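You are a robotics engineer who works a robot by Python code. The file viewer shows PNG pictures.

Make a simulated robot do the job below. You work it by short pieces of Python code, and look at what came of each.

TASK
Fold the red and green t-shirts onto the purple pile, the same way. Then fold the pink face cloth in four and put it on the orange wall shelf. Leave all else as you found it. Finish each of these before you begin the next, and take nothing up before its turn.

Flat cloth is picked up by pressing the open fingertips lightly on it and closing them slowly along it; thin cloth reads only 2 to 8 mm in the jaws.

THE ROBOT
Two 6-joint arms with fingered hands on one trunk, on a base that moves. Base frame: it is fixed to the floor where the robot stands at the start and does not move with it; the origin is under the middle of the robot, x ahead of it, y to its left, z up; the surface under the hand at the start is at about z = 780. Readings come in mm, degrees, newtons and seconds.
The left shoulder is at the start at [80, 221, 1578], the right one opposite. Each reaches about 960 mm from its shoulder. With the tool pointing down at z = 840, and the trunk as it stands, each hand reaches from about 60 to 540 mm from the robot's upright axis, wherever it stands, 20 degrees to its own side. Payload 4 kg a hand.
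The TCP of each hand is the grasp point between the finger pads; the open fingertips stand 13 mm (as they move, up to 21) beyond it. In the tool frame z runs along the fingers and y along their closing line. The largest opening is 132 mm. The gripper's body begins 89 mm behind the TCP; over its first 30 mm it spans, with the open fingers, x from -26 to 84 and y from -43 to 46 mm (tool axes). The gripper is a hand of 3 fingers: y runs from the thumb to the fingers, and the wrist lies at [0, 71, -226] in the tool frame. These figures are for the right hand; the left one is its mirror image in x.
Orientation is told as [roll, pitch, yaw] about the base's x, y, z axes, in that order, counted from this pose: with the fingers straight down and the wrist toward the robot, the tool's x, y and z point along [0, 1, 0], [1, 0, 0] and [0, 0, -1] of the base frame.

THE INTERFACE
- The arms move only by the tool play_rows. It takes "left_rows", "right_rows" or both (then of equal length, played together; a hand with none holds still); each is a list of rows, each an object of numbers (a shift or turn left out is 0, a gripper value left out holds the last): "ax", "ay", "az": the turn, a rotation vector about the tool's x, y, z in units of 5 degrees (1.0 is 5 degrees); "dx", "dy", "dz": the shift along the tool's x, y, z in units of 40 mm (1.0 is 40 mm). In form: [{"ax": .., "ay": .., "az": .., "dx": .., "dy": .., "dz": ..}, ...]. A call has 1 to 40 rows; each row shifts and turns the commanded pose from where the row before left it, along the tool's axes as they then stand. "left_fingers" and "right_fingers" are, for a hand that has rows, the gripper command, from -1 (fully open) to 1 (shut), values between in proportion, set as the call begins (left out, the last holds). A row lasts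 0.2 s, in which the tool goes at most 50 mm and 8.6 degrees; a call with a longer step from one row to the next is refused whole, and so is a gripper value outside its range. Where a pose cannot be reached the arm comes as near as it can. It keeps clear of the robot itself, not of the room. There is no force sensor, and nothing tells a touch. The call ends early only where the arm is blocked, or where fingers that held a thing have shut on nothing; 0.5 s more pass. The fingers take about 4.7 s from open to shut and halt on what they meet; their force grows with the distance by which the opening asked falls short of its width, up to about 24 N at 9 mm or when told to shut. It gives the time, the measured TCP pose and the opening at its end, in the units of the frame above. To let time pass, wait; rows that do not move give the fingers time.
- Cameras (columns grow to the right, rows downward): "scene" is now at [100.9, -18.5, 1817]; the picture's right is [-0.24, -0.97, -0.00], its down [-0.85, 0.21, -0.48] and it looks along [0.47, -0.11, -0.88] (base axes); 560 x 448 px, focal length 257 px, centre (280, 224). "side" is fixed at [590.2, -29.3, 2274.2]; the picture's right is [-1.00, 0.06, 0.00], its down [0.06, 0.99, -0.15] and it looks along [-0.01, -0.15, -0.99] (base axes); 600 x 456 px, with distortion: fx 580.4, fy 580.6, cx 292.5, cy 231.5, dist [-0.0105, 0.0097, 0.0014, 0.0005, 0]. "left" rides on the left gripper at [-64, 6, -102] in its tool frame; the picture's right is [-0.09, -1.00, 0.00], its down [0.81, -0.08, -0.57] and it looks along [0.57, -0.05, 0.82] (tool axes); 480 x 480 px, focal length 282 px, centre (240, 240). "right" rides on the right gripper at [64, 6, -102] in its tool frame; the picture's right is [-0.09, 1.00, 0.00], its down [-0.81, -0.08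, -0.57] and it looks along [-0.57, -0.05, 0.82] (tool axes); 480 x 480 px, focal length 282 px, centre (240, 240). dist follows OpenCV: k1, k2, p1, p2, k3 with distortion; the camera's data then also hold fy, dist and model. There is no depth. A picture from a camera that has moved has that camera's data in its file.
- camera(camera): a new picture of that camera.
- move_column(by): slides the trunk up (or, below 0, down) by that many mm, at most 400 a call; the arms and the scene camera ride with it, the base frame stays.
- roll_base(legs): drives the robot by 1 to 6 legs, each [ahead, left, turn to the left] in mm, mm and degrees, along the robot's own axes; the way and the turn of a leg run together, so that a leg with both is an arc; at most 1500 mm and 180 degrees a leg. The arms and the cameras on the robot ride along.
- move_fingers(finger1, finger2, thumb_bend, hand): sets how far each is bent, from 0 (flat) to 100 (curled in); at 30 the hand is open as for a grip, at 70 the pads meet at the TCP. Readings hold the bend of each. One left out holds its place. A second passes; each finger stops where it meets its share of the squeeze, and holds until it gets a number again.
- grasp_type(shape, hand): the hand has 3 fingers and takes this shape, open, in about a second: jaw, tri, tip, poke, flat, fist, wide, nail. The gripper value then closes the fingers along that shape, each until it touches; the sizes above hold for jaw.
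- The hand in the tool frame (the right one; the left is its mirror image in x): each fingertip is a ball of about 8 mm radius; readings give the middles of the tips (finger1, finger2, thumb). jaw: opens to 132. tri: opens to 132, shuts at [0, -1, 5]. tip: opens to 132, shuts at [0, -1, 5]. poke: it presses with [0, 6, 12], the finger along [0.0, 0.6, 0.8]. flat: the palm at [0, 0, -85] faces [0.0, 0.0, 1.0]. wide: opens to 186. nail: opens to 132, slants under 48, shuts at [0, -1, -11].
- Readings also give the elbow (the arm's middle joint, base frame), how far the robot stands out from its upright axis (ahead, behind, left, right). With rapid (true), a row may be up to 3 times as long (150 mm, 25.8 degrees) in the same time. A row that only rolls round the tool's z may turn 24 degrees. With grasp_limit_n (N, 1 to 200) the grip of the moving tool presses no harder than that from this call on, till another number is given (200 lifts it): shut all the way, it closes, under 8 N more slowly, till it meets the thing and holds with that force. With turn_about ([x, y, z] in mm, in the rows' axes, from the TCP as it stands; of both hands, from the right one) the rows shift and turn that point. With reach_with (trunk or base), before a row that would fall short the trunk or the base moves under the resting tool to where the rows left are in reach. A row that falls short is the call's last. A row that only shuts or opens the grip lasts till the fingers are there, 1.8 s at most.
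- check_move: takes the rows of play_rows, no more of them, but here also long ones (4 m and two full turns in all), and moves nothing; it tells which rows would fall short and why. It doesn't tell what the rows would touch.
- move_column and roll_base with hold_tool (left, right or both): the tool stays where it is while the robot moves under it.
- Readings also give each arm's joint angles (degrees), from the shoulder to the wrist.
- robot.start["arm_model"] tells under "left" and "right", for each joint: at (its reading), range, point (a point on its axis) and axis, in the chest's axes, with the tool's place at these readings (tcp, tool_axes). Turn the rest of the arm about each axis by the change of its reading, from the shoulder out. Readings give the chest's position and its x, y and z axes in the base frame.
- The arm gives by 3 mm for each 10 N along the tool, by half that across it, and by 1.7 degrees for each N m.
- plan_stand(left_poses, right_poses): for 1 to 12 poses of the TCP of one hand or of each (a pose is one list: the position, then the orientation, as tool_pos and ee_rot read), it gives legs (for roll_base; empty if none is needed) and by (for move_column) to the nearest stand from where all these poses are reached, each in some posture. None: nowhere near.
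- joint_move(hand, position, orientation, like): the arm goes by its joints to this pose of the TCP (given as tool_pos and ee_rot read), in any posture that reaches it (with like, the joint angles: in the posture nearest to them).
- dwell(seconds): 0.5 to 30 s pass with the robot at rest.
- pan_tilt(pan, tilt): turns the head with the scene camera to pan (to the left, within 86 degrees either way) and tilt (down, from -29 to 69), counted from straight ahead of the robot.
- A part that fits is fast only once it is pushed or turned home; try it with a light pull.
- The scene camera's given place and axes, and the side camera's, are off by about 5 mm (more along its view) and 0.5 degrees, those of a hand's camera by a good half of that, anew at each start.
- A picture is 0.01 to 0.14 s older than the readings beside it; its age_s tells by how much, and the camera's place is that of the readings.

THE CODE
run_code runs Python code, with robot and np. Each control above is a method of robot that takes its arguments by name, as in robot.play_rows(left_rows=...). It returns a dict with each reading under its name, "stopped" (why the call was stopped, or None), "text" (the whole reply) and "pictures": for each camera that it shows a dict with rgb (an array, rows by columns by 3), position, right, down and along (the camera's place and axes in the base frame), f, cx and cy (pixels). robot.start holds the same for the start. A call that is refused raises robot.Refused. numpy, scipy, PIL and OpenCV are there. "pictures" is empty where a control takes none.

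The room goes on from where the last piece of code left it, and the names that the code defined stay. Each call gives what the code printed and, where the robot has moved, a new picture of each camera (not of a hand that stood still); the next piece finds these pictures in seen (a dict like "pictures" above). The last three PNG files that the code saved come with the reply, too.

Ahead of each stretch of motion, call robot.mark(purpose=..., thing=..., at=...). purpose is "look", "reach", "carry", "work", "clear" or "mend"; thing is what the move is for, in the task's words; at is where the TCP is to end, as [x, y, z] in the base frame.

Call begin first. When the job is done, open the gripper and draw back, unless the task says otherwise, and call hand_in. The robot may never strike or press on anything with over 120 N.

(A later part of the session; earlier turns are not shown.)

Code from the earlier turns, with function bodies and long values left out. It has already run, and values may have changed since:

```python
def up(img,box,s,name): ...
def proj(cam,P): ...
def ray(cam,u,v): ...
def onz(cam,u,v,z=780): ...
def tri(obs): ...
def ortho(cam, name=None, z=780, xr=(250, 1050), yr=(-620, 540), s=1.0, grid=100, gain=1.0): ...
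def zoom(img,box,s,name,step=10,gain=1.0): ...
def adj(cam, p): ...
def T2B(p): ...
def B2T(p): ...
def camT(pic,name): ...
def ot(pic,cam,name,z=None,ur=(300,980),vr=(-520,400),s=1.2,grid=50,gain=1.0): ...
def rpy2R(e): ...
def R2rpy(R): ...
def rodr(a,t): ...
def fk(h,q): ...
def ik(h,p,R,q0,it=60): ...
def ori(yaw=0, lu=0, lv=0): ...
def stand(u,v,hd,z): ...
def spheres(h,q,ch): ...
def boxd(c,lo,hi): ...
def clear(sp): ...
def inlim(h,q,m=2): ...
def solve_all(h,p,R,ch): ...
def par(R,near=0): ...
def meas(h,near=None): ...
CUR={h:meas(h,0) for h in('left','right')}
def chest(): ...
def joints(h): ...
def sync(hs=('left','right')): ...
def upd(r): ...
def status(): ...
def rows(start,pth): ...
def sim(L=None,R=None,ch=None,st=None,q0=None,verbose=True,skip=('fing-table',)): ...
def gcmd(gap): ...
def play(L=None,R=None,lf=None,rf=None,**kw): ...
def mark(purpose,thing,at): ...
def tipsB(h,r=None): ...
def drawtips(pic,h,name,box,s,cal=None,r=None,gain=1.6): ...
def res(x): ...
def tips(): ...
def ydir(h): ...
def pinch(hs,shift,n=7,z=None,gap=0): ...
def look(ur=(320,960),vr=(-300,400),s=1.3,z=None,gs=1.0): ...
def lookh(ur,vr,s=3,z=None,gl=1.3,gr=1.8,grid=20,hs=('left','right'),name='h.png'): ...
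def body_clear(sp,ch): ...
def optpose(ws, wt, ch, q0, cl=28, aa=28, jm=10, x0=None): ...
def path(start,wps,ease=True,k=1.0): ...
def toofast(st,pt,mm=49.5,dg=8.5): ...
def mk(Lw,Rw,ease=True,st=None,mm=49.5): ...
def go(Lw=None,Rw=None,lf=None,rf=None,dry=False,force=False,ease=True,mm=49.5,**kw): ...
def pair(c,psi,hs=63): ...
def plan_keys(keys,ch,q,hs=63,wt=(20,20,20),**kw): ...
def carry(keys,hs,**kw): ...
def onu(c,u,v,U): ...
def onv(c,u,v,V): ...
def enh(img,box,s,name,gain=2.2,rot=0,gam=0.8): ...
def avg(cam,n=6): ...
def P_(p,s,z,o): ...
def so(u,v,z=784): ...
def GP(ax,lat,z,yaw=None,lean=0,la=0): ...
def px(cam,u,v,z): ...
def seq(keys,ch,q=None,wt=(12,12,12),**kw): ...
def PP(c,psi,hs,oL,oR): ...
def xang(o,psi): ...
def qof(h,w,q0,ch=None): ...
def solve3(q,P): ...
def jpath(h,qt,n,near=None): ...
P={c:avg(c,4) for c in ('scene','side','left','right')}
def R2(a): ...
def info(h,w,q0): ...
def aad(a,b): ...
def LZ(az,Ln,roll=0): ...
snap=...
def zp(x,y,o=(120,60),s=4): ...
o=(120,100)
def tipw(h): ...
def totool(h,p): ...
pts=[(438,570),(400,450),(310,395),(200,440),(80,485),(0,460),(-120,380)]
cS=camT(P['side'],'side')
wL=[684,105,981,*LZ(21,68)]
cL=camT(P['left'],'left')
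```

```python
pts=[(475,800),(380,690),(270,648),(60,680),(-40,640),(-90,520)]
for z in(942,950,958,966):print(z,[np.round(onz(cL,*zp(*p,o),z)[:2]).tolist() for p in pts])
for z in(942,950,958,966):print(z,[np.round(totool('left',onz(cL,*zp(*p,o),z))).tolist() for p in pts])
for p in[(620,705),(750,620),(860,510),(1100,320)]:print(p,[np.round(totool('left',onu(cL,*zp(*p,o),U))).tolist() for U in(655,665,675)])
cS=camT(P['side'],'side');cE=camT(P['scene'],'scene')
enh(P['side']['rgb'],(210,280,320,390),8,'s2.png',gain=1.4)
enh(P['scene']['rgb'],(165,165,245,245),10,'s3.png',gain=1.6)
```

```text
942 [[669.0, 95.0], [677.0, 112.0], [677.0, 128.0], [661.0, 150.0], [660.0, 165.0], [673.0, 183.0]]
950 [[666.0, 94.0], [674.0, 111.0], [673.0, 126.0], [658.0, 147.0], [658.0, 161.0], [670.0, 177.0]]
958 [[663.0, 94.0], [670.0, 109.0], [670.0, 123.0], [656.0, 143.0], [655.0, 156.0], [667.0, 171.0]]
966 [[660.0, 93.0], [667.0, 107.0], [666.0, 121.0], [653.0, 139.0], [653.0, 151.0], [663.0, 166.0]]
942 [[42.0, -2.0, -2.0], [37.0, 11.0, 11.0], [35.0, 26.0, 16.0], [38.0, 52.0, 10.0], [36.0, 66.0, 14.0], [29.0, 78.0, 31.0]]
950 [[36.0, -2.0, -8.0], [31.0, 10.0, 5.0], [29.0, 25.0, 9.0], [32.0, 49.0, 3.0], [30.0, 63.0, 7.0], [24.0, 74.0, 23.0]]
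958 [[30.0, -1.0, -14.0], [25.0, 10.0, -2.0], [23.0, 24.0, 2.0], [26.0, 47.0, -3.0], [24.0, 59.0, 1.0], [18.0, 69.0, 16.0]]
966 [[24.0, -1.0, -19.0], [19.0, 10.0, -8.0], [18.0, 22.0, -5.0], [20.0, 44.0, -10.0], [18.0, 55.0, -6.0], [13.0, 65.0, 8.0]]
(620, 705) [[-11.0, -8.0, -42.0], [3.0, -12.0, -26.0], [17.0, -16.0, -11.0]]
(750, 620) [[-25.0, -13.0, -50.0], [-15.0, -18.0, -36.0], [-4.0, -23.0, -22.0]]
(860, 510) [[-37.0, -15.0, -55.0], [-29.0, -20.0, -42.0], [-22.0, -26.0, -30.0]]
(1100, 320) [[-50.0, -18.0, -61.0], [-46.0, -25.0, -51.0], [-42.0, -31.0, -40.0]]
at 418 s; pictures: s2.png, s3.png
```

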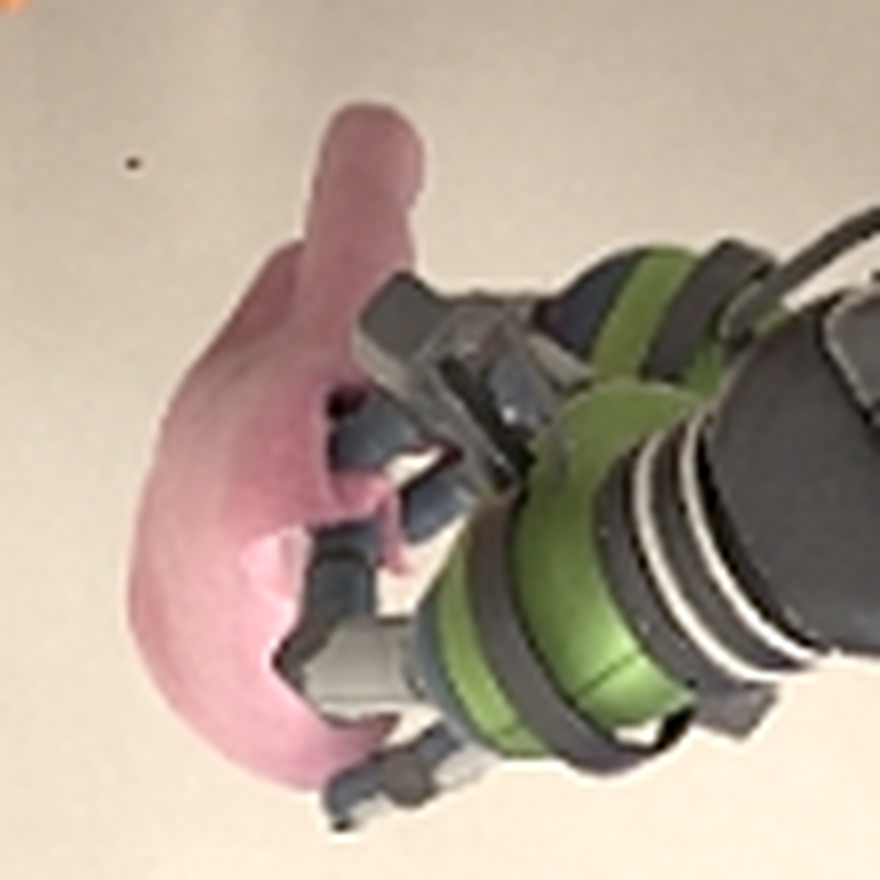

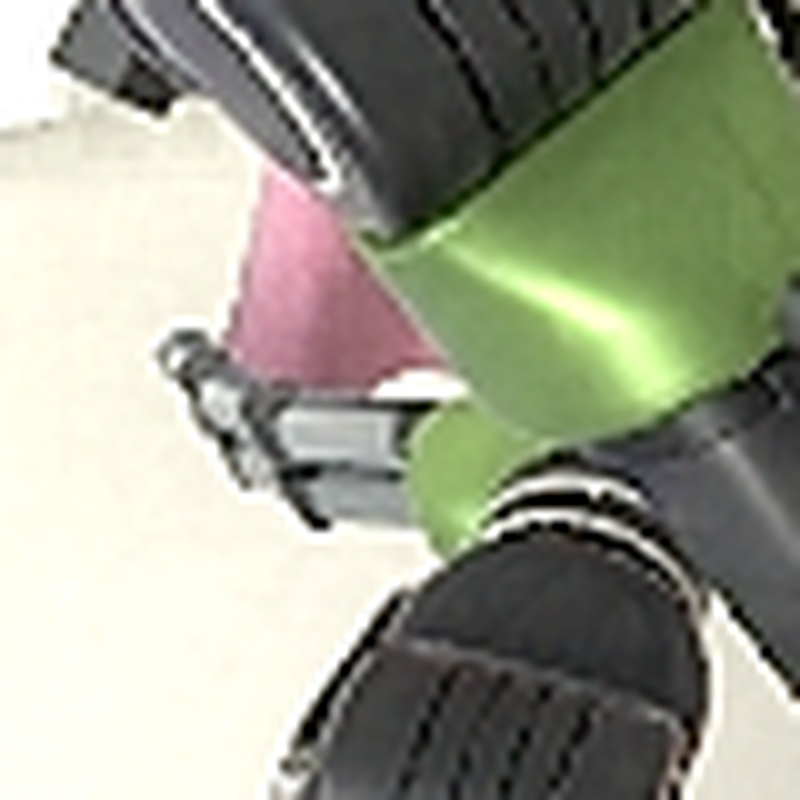

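```python
wL=[667,101,978,*LZ(23,68)]
go([(4,wL)],None)
upd(robot.move_fingers(finger1=54,finger2=54,hand='left'))
status();tips();snap()
cL=camT(P['left'],'left')
enh(P['left']['rgb'],(120,100,440,340),4,'s1.png',gain=1.5)
print(np.round(tipw('left')))
```

```text
left step 6 mm 0.7 deg; ikerr 0.1; joint margin 26 (j2 row 3); clear (162, 'cam-shelf', 0) dq 3.0 q end [-33. -12. 121. -21. -38. 125.]
arm-arm (32, 'wrist-fore', 3)
left [666.7  99.5 978.  113.   62.6  26.4] err [-0.3 -1.5 -0.  -0.  -0.  -0.2] gap 34.0 q [-33. -12. 122. -21. -38. 125.]
right [ 658.4   89.4 1124.7 -129.6   29.    -4.2] err [-1.6 -0.6 -0.3  0.4  0.2  0.4] gap 5.5 q [-39.  24. 125.  -7. -89. 155.]
t 420.4 chest [ 122.   21. 1359.] base [118.  24.] 0.0
left [[-11.8, 35.4, 6.5], [12.0, 35.1, 5.8], [0.0, -11.6, 4.1]] [53.0, 53.0, 68.0]
right [[11.7, 7.1, 3.0], [-11.6, 6.2, 3.5], [0.2, -9.1, 1.9]] [71.0, 71.0, 68.0]
[[663. 136. 987.]
 [654. 132. 965.]
 [675.  90. 976.]]
at 421 s; pictures: scene, left, side, all.png, s1.png
```

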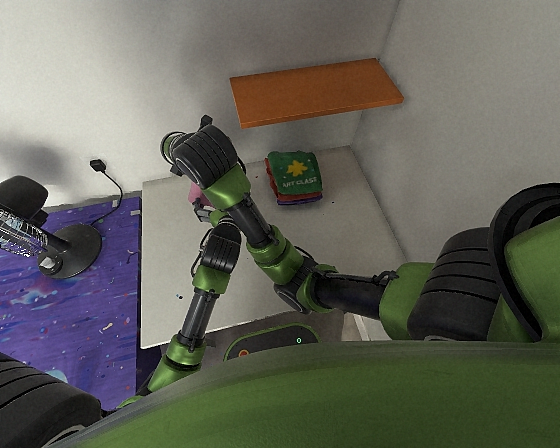

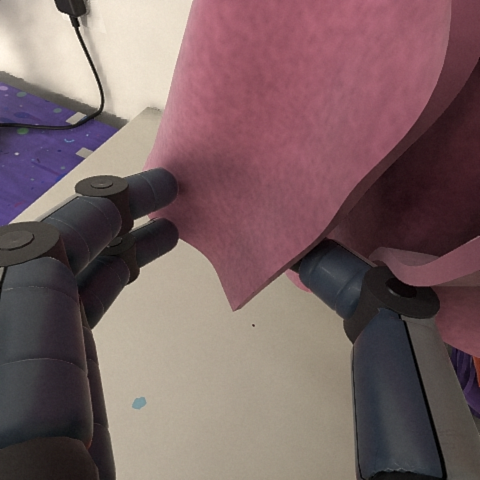

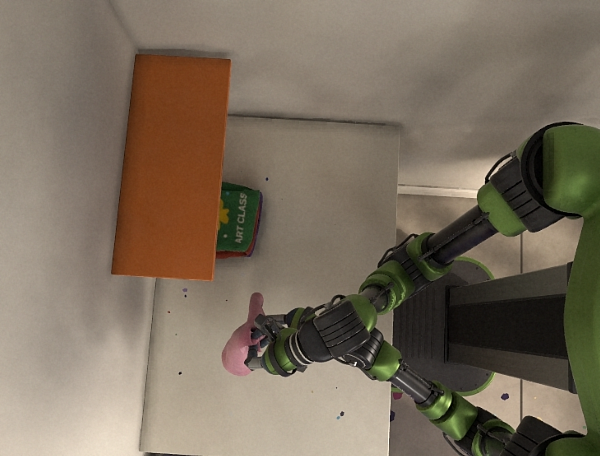

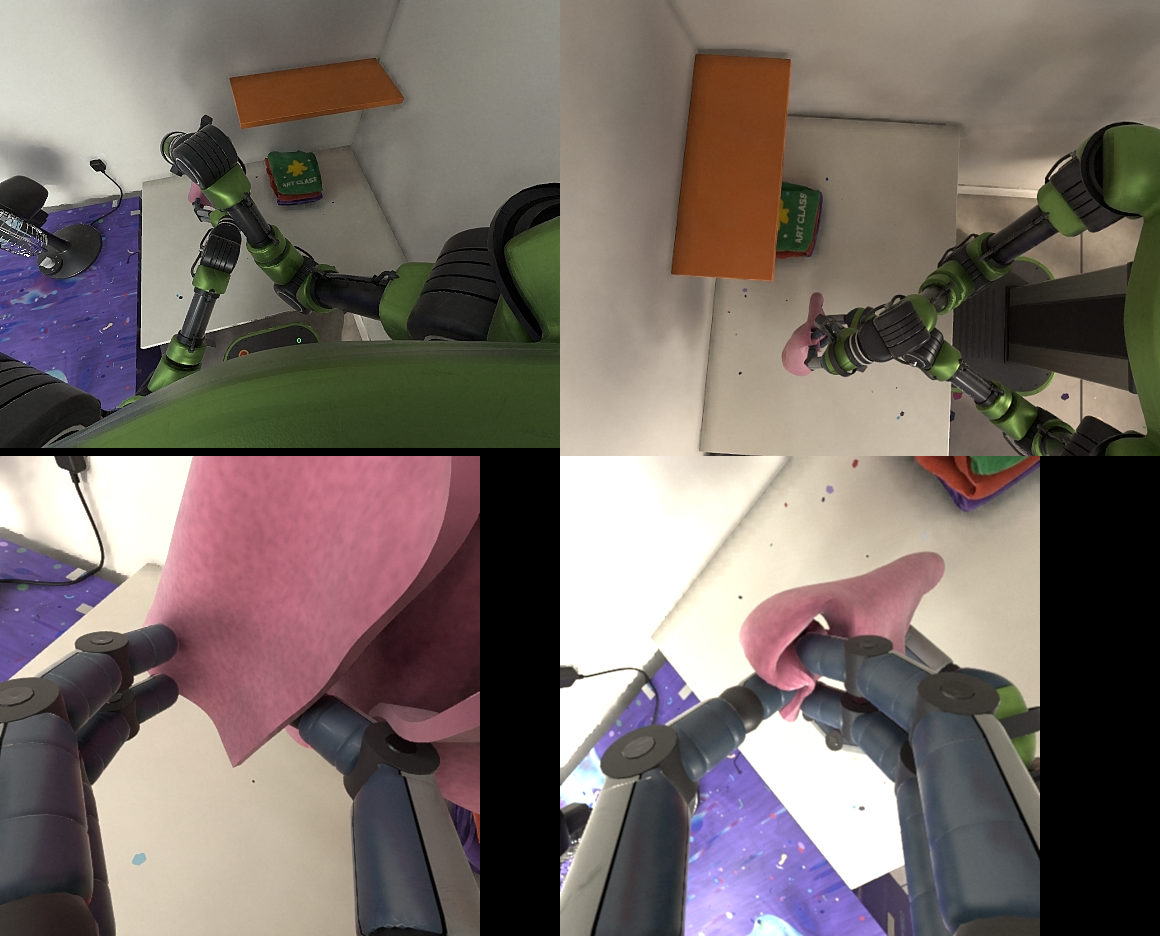

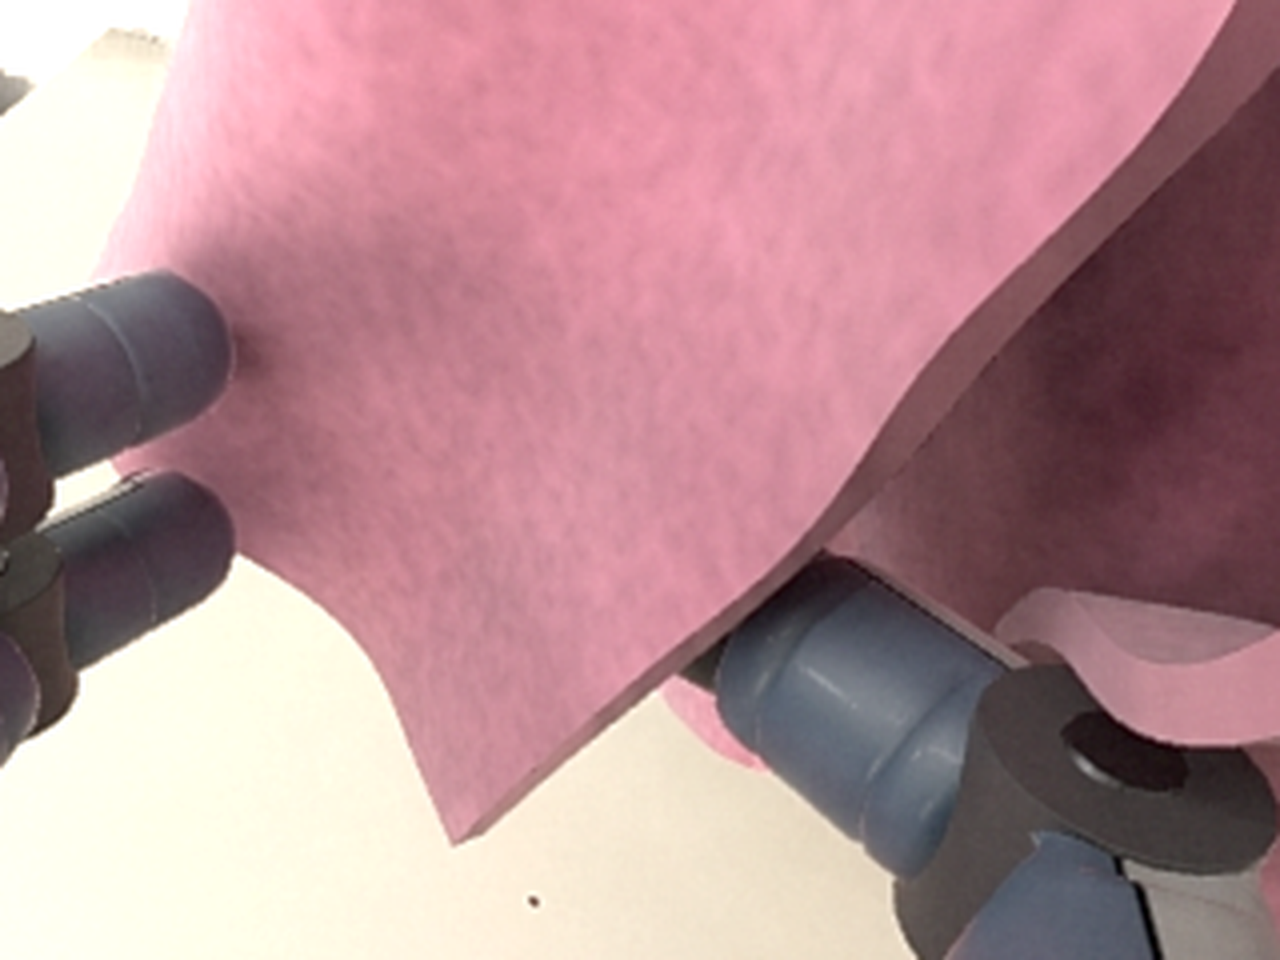

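```python
go([(8,list(CUR['left']))],None,lf=1.0)
status();tips();snap()
cL=camT(P['left'],'left')
enh(P['left']['rgb'],(120,100,440,340),4,'s1.png',gain=1.5)
```

```text
left step 0 mm 0.0 deg; ikerr 0.0; joint margin 26 (j2 row 0); clear (171, 'cam-shelf', 0) dq 0.0 q end [-33. -12. 121. -21. -38. 125.]
arm-arm (32, 'wrist-fore', 0)
left [666.7  99.5 978.  113.   62.6  26.4] err [-0.3 -1.5 -0.  -0.  -0.  -0.2] gap 0.0 q [-33. -12. 122. -21. -38. 125.]
right [ 658.4   89.4 1124.7 -129.6   29.    -4.2] err [-1.6 -0.6 -0.3  0.4  0.2  0.4] gap 5.5 q [-39.  24. 125.  -7. -89. 155.]
t 424.3 chest [ 122.   21. 1359.] base [118.  24.] 0.0
left [[-12.5, 9.1, 6.7], [11.8, 11.5, 6.6], [-0.2, -5.6, 6.3]] [69.0, 67.0, 70.0]
right [[11.7, 7.1, 3.0], [-11.6, 6.2, 3.5], [0.2, -9.1, 1.9]] [71.0, 71.0, 68.0]
at 424 s; pictures: scene, left, side, all.png, s1.png
```

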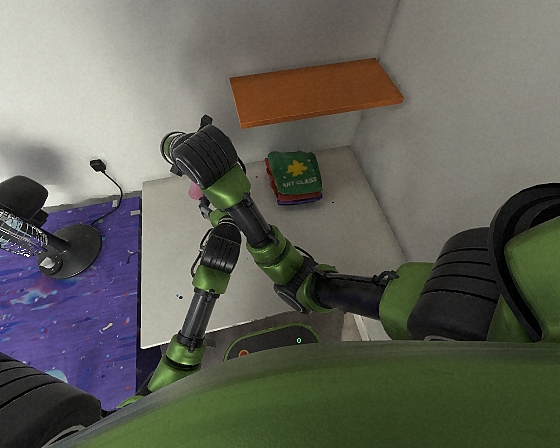

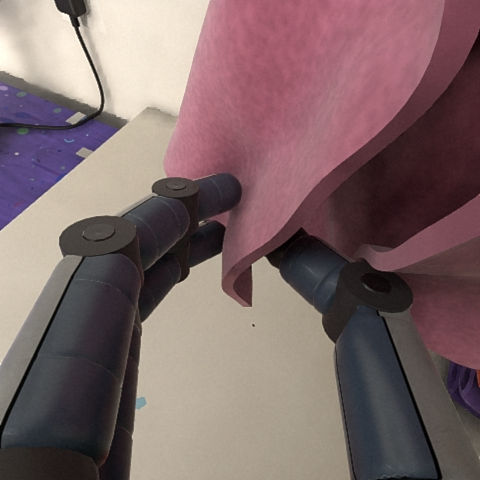

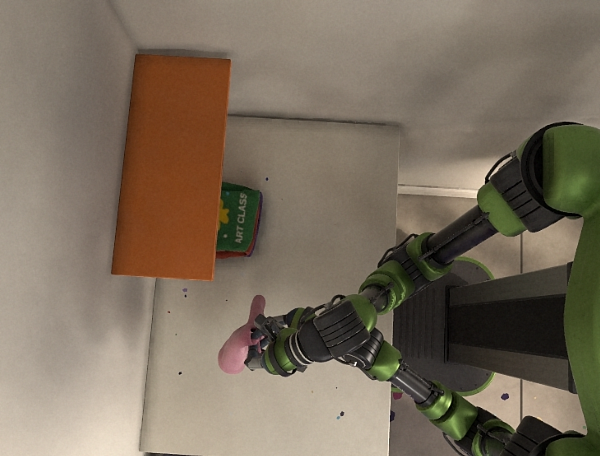

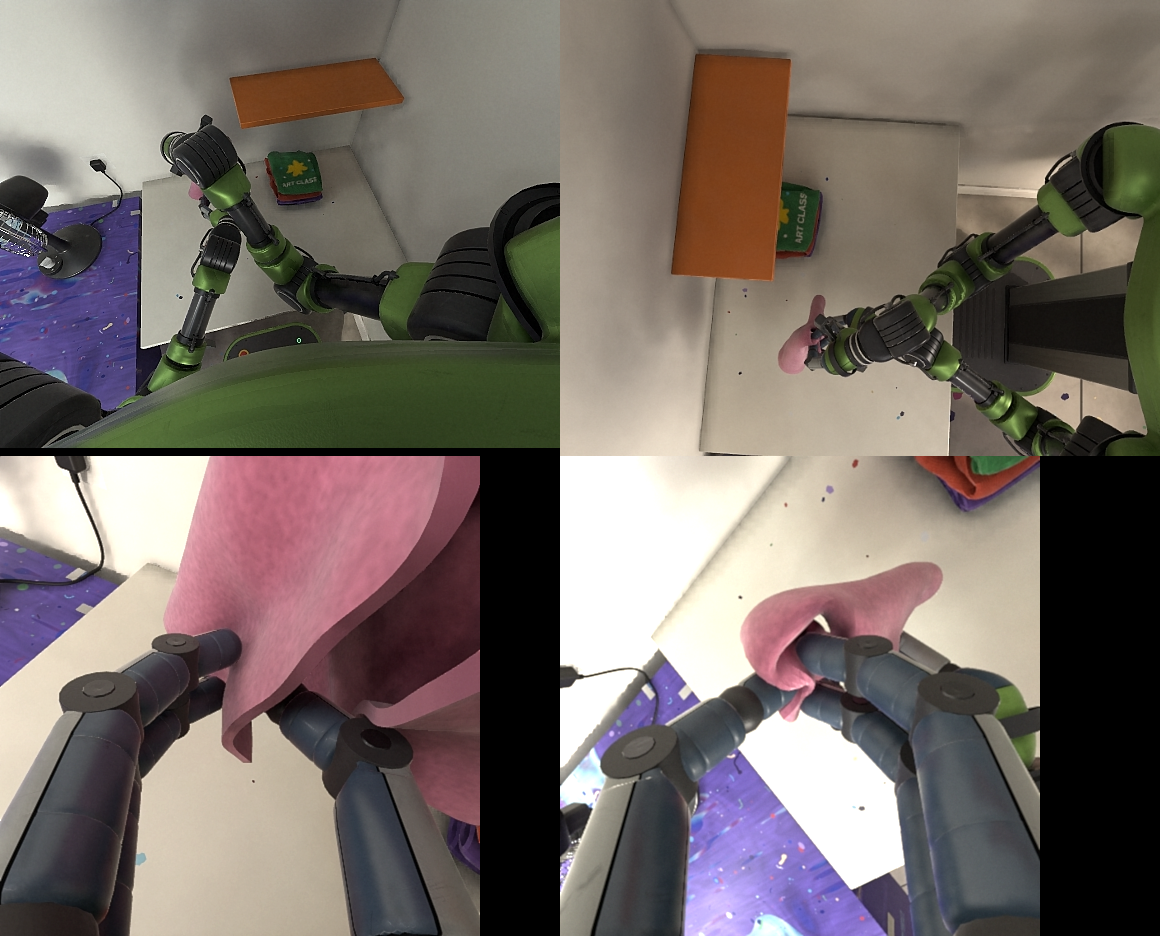

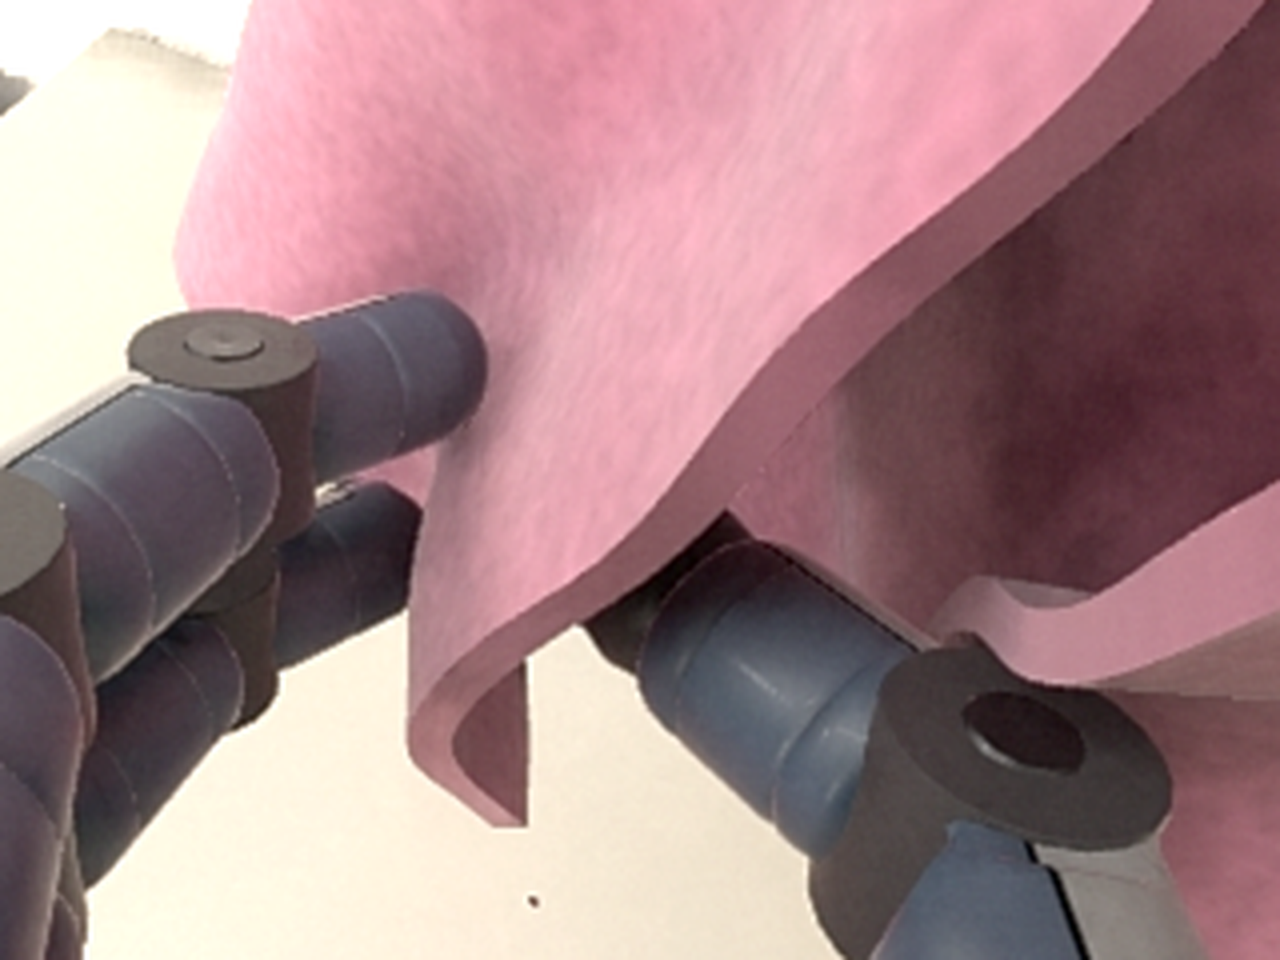

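```python
keys=[([640,160,988,90,60,10],[645,80,1113,-110,27,0]),
 ([610,200,1010,65,54,-8],[615,62,1070,-82,24,6]),
 ([590,205,1030,48,52,-15],[590,52,1040,-62,22,8])]
W,q=seq(keys,chest())
Lw=[(6,list(w['left'])) for w in W];Rw=[(6,list(w['right'])) for w in W]
go(Lw,Rw,dry=True)
L,R=mk(Lw,Rw);print(np.round(np.linalg.norm(L[:,:3]-R[:,:3],axis=1)))
```

```text
[640. 160. 988.  90.  60.  10.] [ 645.   80. 1113. -110.   27.    0.] 0.0 [-11. -18. 134.  26. -59.  77.] [-33.  23. 127.  12. -96. 141.]
[ 610.  200. 1010.   65.   54.   -8.] [ 615.   62. 1070.  -82.   24.    6.] 0.0 [ 11. -12. 138.  49. -97.  55.] [ -26.   17.  128.   34. -105.  121.]
[ 590.  205. 1030.   50.   55.  -16.] [ 590.   52. 1040.  -65.   25.   11.] 0.0 [  16.  -11.  141.   54. -109.   43.] [ -24.   12.  129.   43. -109.  105.]
left step 14 mm 4.6 deg; ikerr 0.2; joint margin 6 (j4 row 17); clear (173, 'cam-shelf', 0) dq 11.0 q end [  16.  -11.  141.   54. -109.   43.]
right step 11 mm 5.0 deg; ikerr 0.2; joint margin 6 (j4 row 17); clear (127, 'cam-shelf', 9) dq 4.0 q end [ -24.   12.  129.   43. -109.  105.]
arm-arm (36, 'wrist-fore', 0)
[147. 146. 145. 146. 147. 148. 149. 149. 149. 149. 150. 151. 150. 150. 151. 152. 153. 153.]
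at 424 s; pictures: none, as the robot has not moved
```

```python
mark('work','pink face cloth',W[-1]['left'])
go(Lw,Rw)
status();tips();snap()
```

```text
left step 14 mm 4.6 deg; ikerr 0.2; joint margin 6 (j4 row 17); clear (173, 'cam-shelf', 0) dq 11.0 q end [  16.  -11.  141.   54. -109.   43.]
right step 11 mm 5.0 deg; ikerr 0.2; joint margin 6 (j4 row 17); clear (127, 'cam-shelf', 9) dq 4.0 q end [ -24.   12.  129.   43. -109.  105.]
arm-arm (36, 'wrist-fore', 0)
left [ 589.9  203.8 1029.9   49.8   54.8  -15.5] err [-0.1 -1.2 -0.1  0.  -0.4  0.2] gap 0.0 q [  16.  -11.  142.   54. -110.   43.]
right [ 589.2   51.  1038.8  -64.4   24.6   11. ] err [-0.8 -1.  -1.2  0.3 -0.1  0.3] gap 5.5 q [ -24.   11.  130.   43. -109.  105.]
t 429.0 chest [ 121.   21. 1359.] base [118.  24.] 0.0
left [[-12.3, 8.2, 5.9], [12.2, 9.1, 5.3], [-0.5, -3.4, 3.8]] [70.0, 69.0, 70.0]
right [[11.4, 8.6, 3.3], [-11.8, 5.3, 3.8], [0.2, -9.1, 1.9]] [70.0, 71.0, 68.0]
at 430 s; pictures: scene, right, left, side, all.png
```

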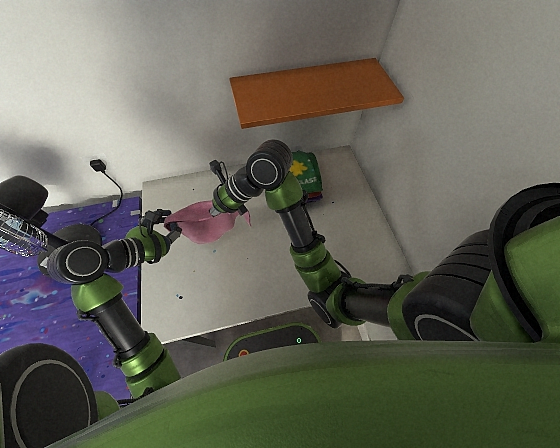

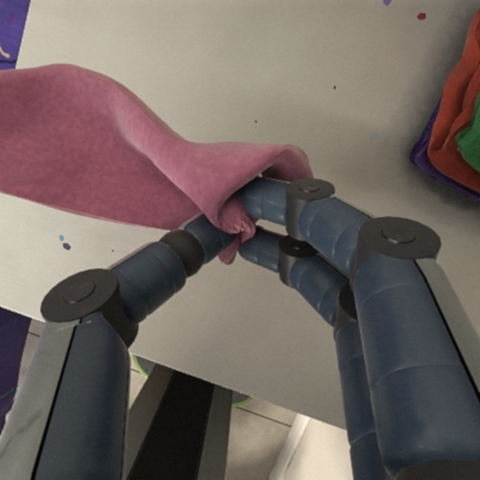

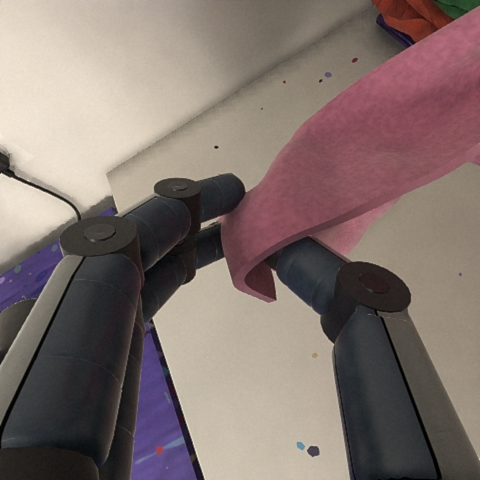

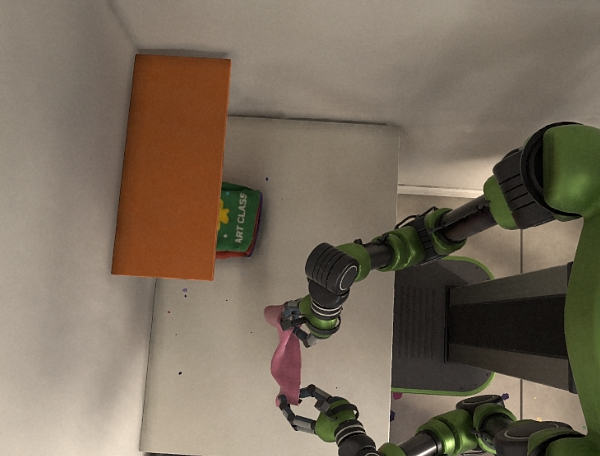

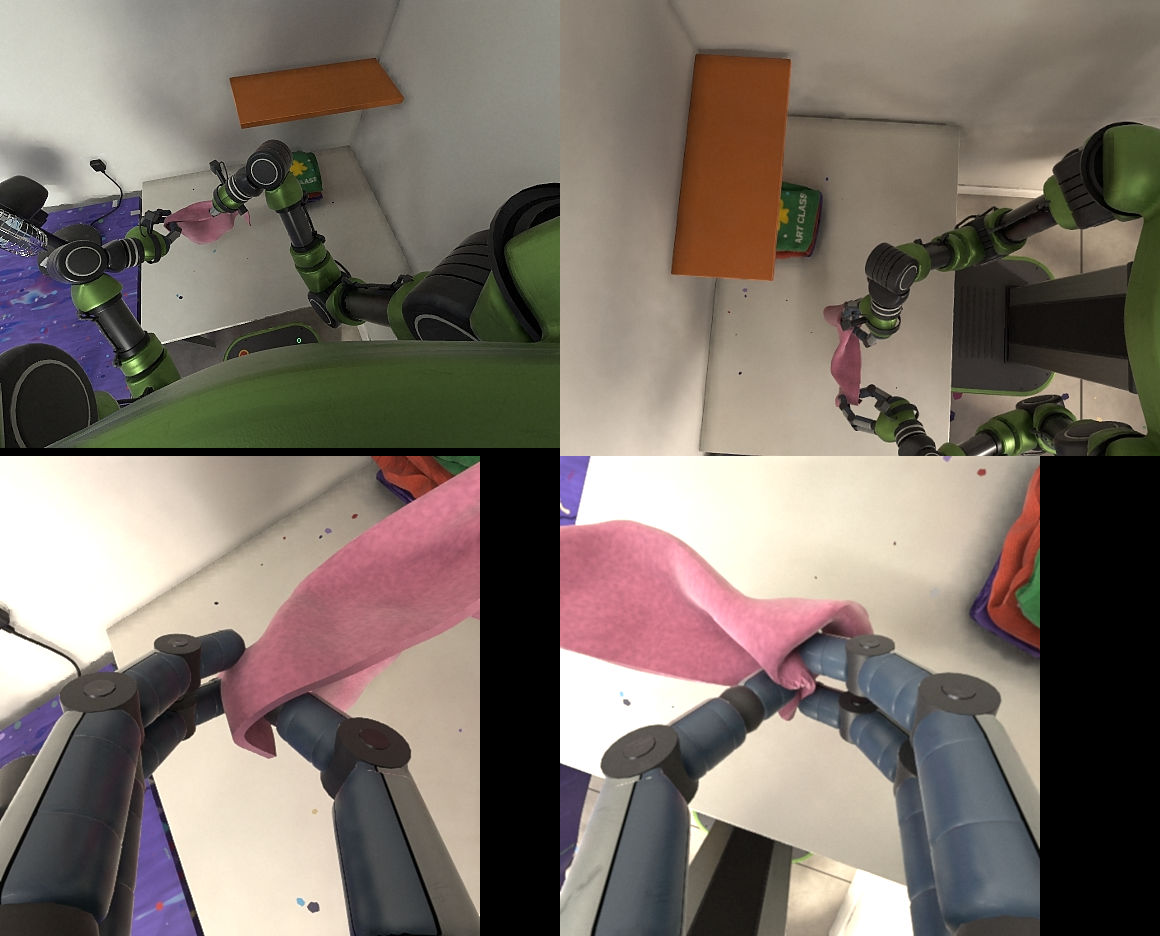

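```python
cL=camT(P['left'],'left');cR=camT(P['right'],'right');cS=camT(P['side'],'side');cE=camT(P['scene'],'scene')
enh(P['side']['rgb'],(240,290,340,430),7,'s2.png',gain=1.4,rot=-1)
enh(P['scene']['rgb'],(145,175,265,260),10,'s3.png',gain=1.6)
enh(P['right']['rgb'],(0,40,340,290),3,'s1.png',gain=1.6)
```

```text
at 430 s; pictures: s2.png, s3.png, s1.png
```

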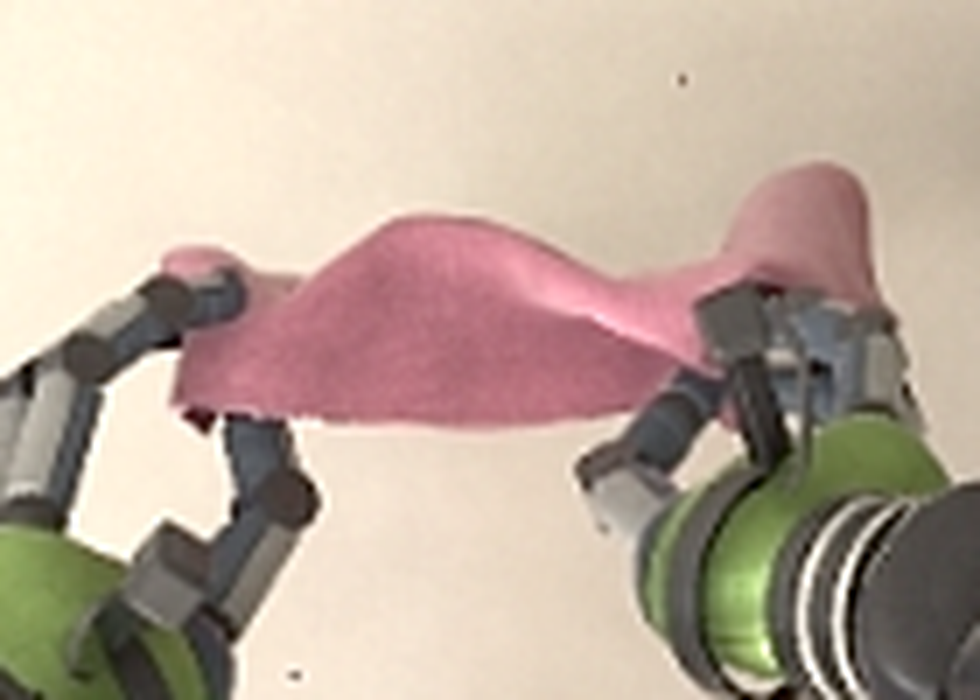

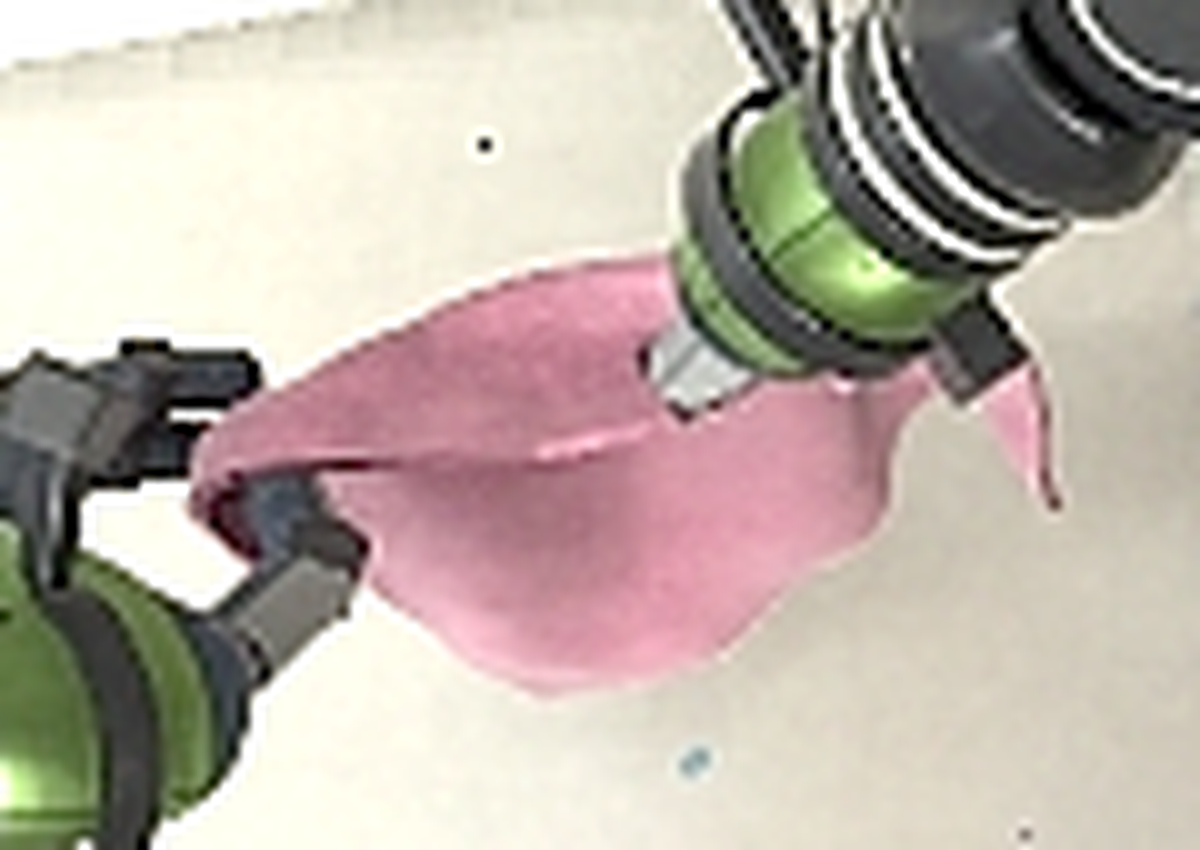

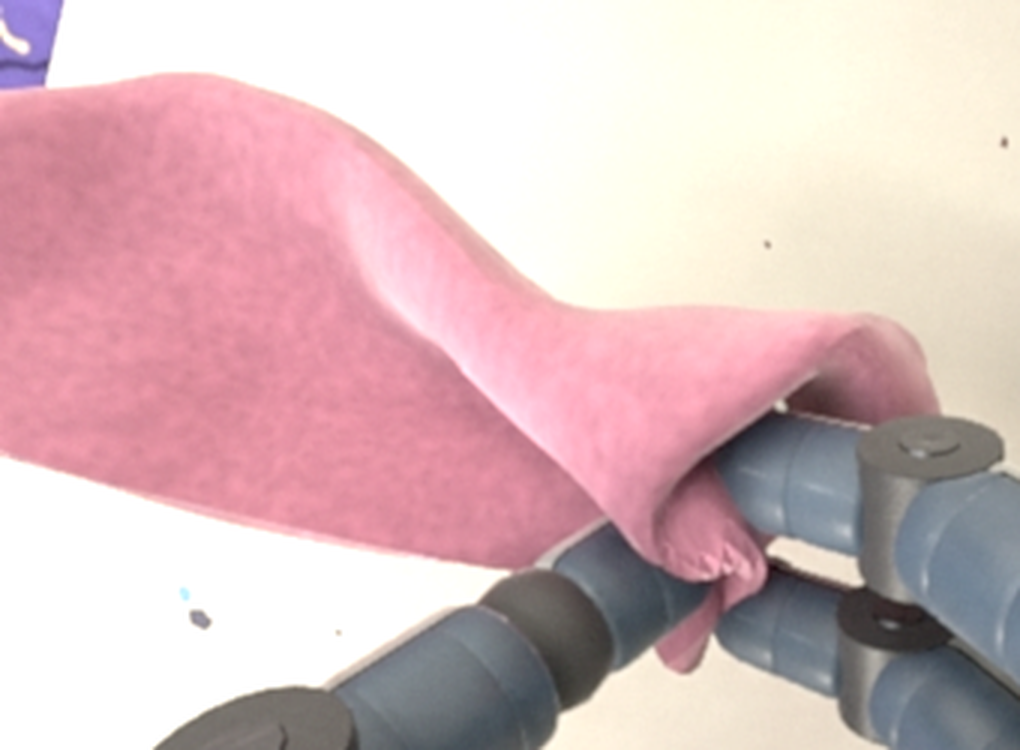

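```python
oe=(145,175)
for n,p in[('D',(540,692)),('b1',(720,655)),('b2',(880,520)),('A',(1055,505)),('l',(375,580)),('top',(560,270)),('edge',(560,455)),('edge2',(400,463))]:
    print(n,[np.round(onu(cE,*zp(*p,oe,10),U)).tolist() for U in(560,590,620)])
for p in[(350,255),(398,198),(480,163),(400,200)]:print(p,[np.round(onu(cL,*p,U)).tolist() for U in(570,590,610)])
def sp(x,y): # rotated side zoom -> pixel
    return (240+y/7-.5, 430-x/7-.5)
for n,p in[('ridge',(440,215)),('edge',(450,425)),('lobe',(820,163)),('lobeL',(200,247)),('C',(205,432)),('r',(885,310))]:print(n,[np.round(onz(cS,*sp(*p),z)).tolist() for z in(1030,950,860)])
for p in[(0,193),(90,216),(170,229),(60,65)]:print(p,[np.round(onz(cR,*p,z)).tolist() for z in(1030,1000,970)])
```

```text
D [[560.0, 161.0, 912.0], [590.0, 174.0, 853.0], [620.0, 188.0, 793.0]]
b1 [[560.0, 108.0, 911.0], [590.0, 117.0, 852.0], [620.0, 126.0, 792.0]]
b2 [[560.0, 51.0, 973.0], [590.0, 55.0, 918.0], [620.0, 59.0, 864.0]]
A [[560.0, 2.0, 961.0], [590.0, 2.0, 905.0], [620.0, 2.0, 850.0]]
l [[560.0, 182.0, 997.0], [590.0, 197.0, 944.0], [620.0, 212.0, 892.0]]
top [[560.0, 101.0, 1118.0], [590.0, 110.0, 1076.0], [620.0, 118.0, 1034.0]]
edge [[560.0, 122.0, 1040.0], [590.0, 132.0, 991.0], [620.0, 142.0, 943.0]]
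edge2 [[560.0, 158.0, 1051.0], [590.0, 171.0, 1004.0], [620.0, 184.0, 956.0]]
(350, 255) [[570.0, 160.0, 967.0], [590.0, 139.0, 871.0], [610.0, 117.0, 776.0]]
(398, 198) [[570.0, 142.0, 1018.0], [590.0, 110.0, 952.0], [610.0, 79.0, 885.0]]
(480, 163) [[570.0, 97.0, 1002.0], [590.0, 40.0, 927.0], [610.0, -17.0, 852.0]]
(400, 200) [[570.0, 140.0, 1014.0], [590.0, 107.0, 945.0], [610.0, 75.0, 877.0]]
ridge [[631.0, 142.0, 1030.0], [634.0, 148.0, 950.0], [637.0, 155.0, 860.0]]
edge [[568.0, 135.0, 1030.0], [567.0, 141.0, 950.0], [565.0, 148.0, 860.0]]
lobe [[654.0, 30.0, 1030.0], [659.0, 29.0, 950.0], [663.0, 28.0, 860.0]]
lobeL [[617.0, 211.0, 1030.0], [619.0, 222.0, 950.0], [621.0, 234.0, 860.0]]
C [[562.0, 206.0, 1030.0], [560.0, 217.0, 950.0], [558.0, 229.0, 860.0]]
r [[611.0, 8.0, 1030.0], [612.0, 5.0, 950.0], [614.0, 3.0, 860.0]]
(0, 193) [[564.0, 158.0, 1030.0], [555.0, 184.0, 1000.0], [546.0, 209.0, 970.0]]
(90, 216) [[568.0, 116.0, 1030.0], [560.0, 132.0, 1000.0], [553.0, 148.0, 970.0]]
(170, 229) [[576.0, 80.0, 1030.0], [570.0, 87.0, 1000.0], [564.0, 94.0, 970.0]]
(60, 65) [[625.0, 146.0, 1030.0], [631.0, 169.0, 1000.0], [637.0, 192.0, 970.0]]
at 430 s; pictures: none, as the robot has not moved
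```

```python
keys=[PP([555,125,1003],90,81,(50,52,-15),(-65,22,10)),
      PP([528,125,962],90,83,(55,45,-15),(-66,15,8)),
      PP([568,125,922],90,83,(58,35,-12),(-68,8,5)),
      PP([640,125,882],90,83,(60,25,-10),(-70,0,3)),
      PP([700,125,852],90,83,(60,20,-10),(-70,-5,0))]
W,q=seq(keys,chest())
ns=[4,4,4,5,5]
Lw=[(n,list(w['left'])) for n,w in zip(ns,W)];Rw=[(n,list(w['right'])) for n,w in zip(ns,W)]
go(Lw,Rw,dry=True)
```

```text
[ 555.  206. 1003.   51.   53.  -18.] [ 555.   44. 1003.  -65.   22.   10.] 0.0 [  21.  -18.  141.   57. -109.   38.] [ -25.    5.  131.   42. -107.  104.]
[528. 208. 962.  56.  46. -14.] [528.  42. 962. -66.  15.   8.] 0.0 [  20.  -22.  140.   53. -109.   41.] [ -26.    1.  128.   43. -106.  107.]
[568. 208. 922.  59.  37. -11.] [568.  42. 922. -68.   8.   5.] 0.0 [  14.  -13.  130.   50. -109.   52.] [ -23.    8.  114.   44. -106.  106.]
[640. 208. 882.  62.  28.  -9.] [640.  42. 882. -70.   0.   3.] 0.0 [  10.    1.  112.   47. -109.   59.] [ -19.   19.   91.   45. -105.  103.]
[700. 208. 852.  61.  21. -10.] [700.  42. 852. -72.   2.  -4.] 0.0 [   8.   13.   93.   46. -109.   59.] [-20.  28.  75.  36. -98.  98.]
left step 18 mm 2.7 deg; ikerr 0.2; joint margin 6 (j2 row 2); clear (123, 'palm-table', 21) dq 5.0 q end [   8.   13.   93.   46. -109.   59.]
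right step 18 mm 2.2 deg; ikerr 0.2; joint margin 6 (j4 row 0); clear (15, 'wrist-shelf', 20) dq 5.0 q end [-20.  28.  75.  36. -98.  98.]
arm-arm (78, 'fing-fing', 21)
at 430 s; pictures: none, as the robot has not moved
```

```python
keys=[PP([555,132,1003],90,81,(50,52,-15),(-65,22,10)),
      PP([528,140,962],90,83,(55,45,-15),(-66,15,8)),
      PP([568,140,922],90,83,(58,35,-12),(-68,8,5)),
      PP([610,140,898],90,83,(60,28,-10),(-70,4,3))]
W,q=seq(keys,chest())
ns=[4,4,4,4]
Lw=[(n,list(w['left'])) for n,w in zip(ns,W)];Rw=[(n,list(w['right'])) for n,w in zip(ns,W)]
mark('work','pink face cloth',W[-1]['left'])
go(Lw,Rw)
status();tips();snap()
look(ur=(420,800),vr=(-80,340),s=1.8,gs=1.4)
```

```text
[ 555.  213. 1003.   52.   54.  -18.] [ 555.   51. 1003.  -65.   22.   10.] 0.0 [  22.  -18.  141.   57. -109.   37.] [ -26.    5.  131.   41. -106.  105.]
[528. 223. 962.  56.  48. -13.] [528.  57. 962. -66.  15.   8.] 0.0 [  24.  -22.  140.   53. -109.   38.] [ -28.    2.  127.   42. -105.  108.]
[568. 223. 922.  60.  39. -10.] [568.  57. 922. -68.   8.   5.] 0.0 [  17.  -13.  130.   50. -109.   49.] [ -25.    8.  113.   43. -105.  107.]
[610. 223. 898.  63.  32.  -9.] [610.  57. 898. -70.   4.   3.] 0.0 [  13.   -5.  120.   48. -109.   56.] [ -23.   15.  101.   43. -104.  106.]
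left step 17 mm 2.8 deg; ikerr 0.2; joint margin 6 (j2 row 2); clear (160, 'palm-table', 15) dq 3.0 q end [  13.   -5.  120.   48. -109.   56.]
right step 17 mm 2.1 deg; ikerr 0.2; joint margin 6 (j4 row 0); clear (72, 'wrist-shelf', 15) dq 4.0 q end [ -23.   15.  101.   43. -104.  106.]
arm-arm (85, 'fing-fing', 14)
left [609.7 221.4 897.3  62.6  32.1  -8.8] err [-0.3 -1.6 -0.7 -0.2 -0.4 -0.1] gap 0.0 q [  13.   -5.  121.   48. -110.   56.]
right [609.5  56.8 897.  -69.8   4.1   3.1] err [-0.5 -0.2 -1.   0.2  0.1  0.1] gap 5.2 q [ -23.   14.  102.   43. -104.  106.]
t 433.3 chest [ 122.   21. 1359.] base [118.  24.] 0.0
left [[-12.0, 6.6, 6.0], [12.2, 9.1, 5.3], [-0.5, -3.4, 3.8]] [70.0, 70.0, 70.0]
right [[11.4, 8.6, 3.3], [-11.9, 5.4, 3.7], [0.2, -9.1, 1.9]] [71.0, 71.0, 68.0]
at 434 s; pictures: scene, right, left, side, all.png, o.png
```

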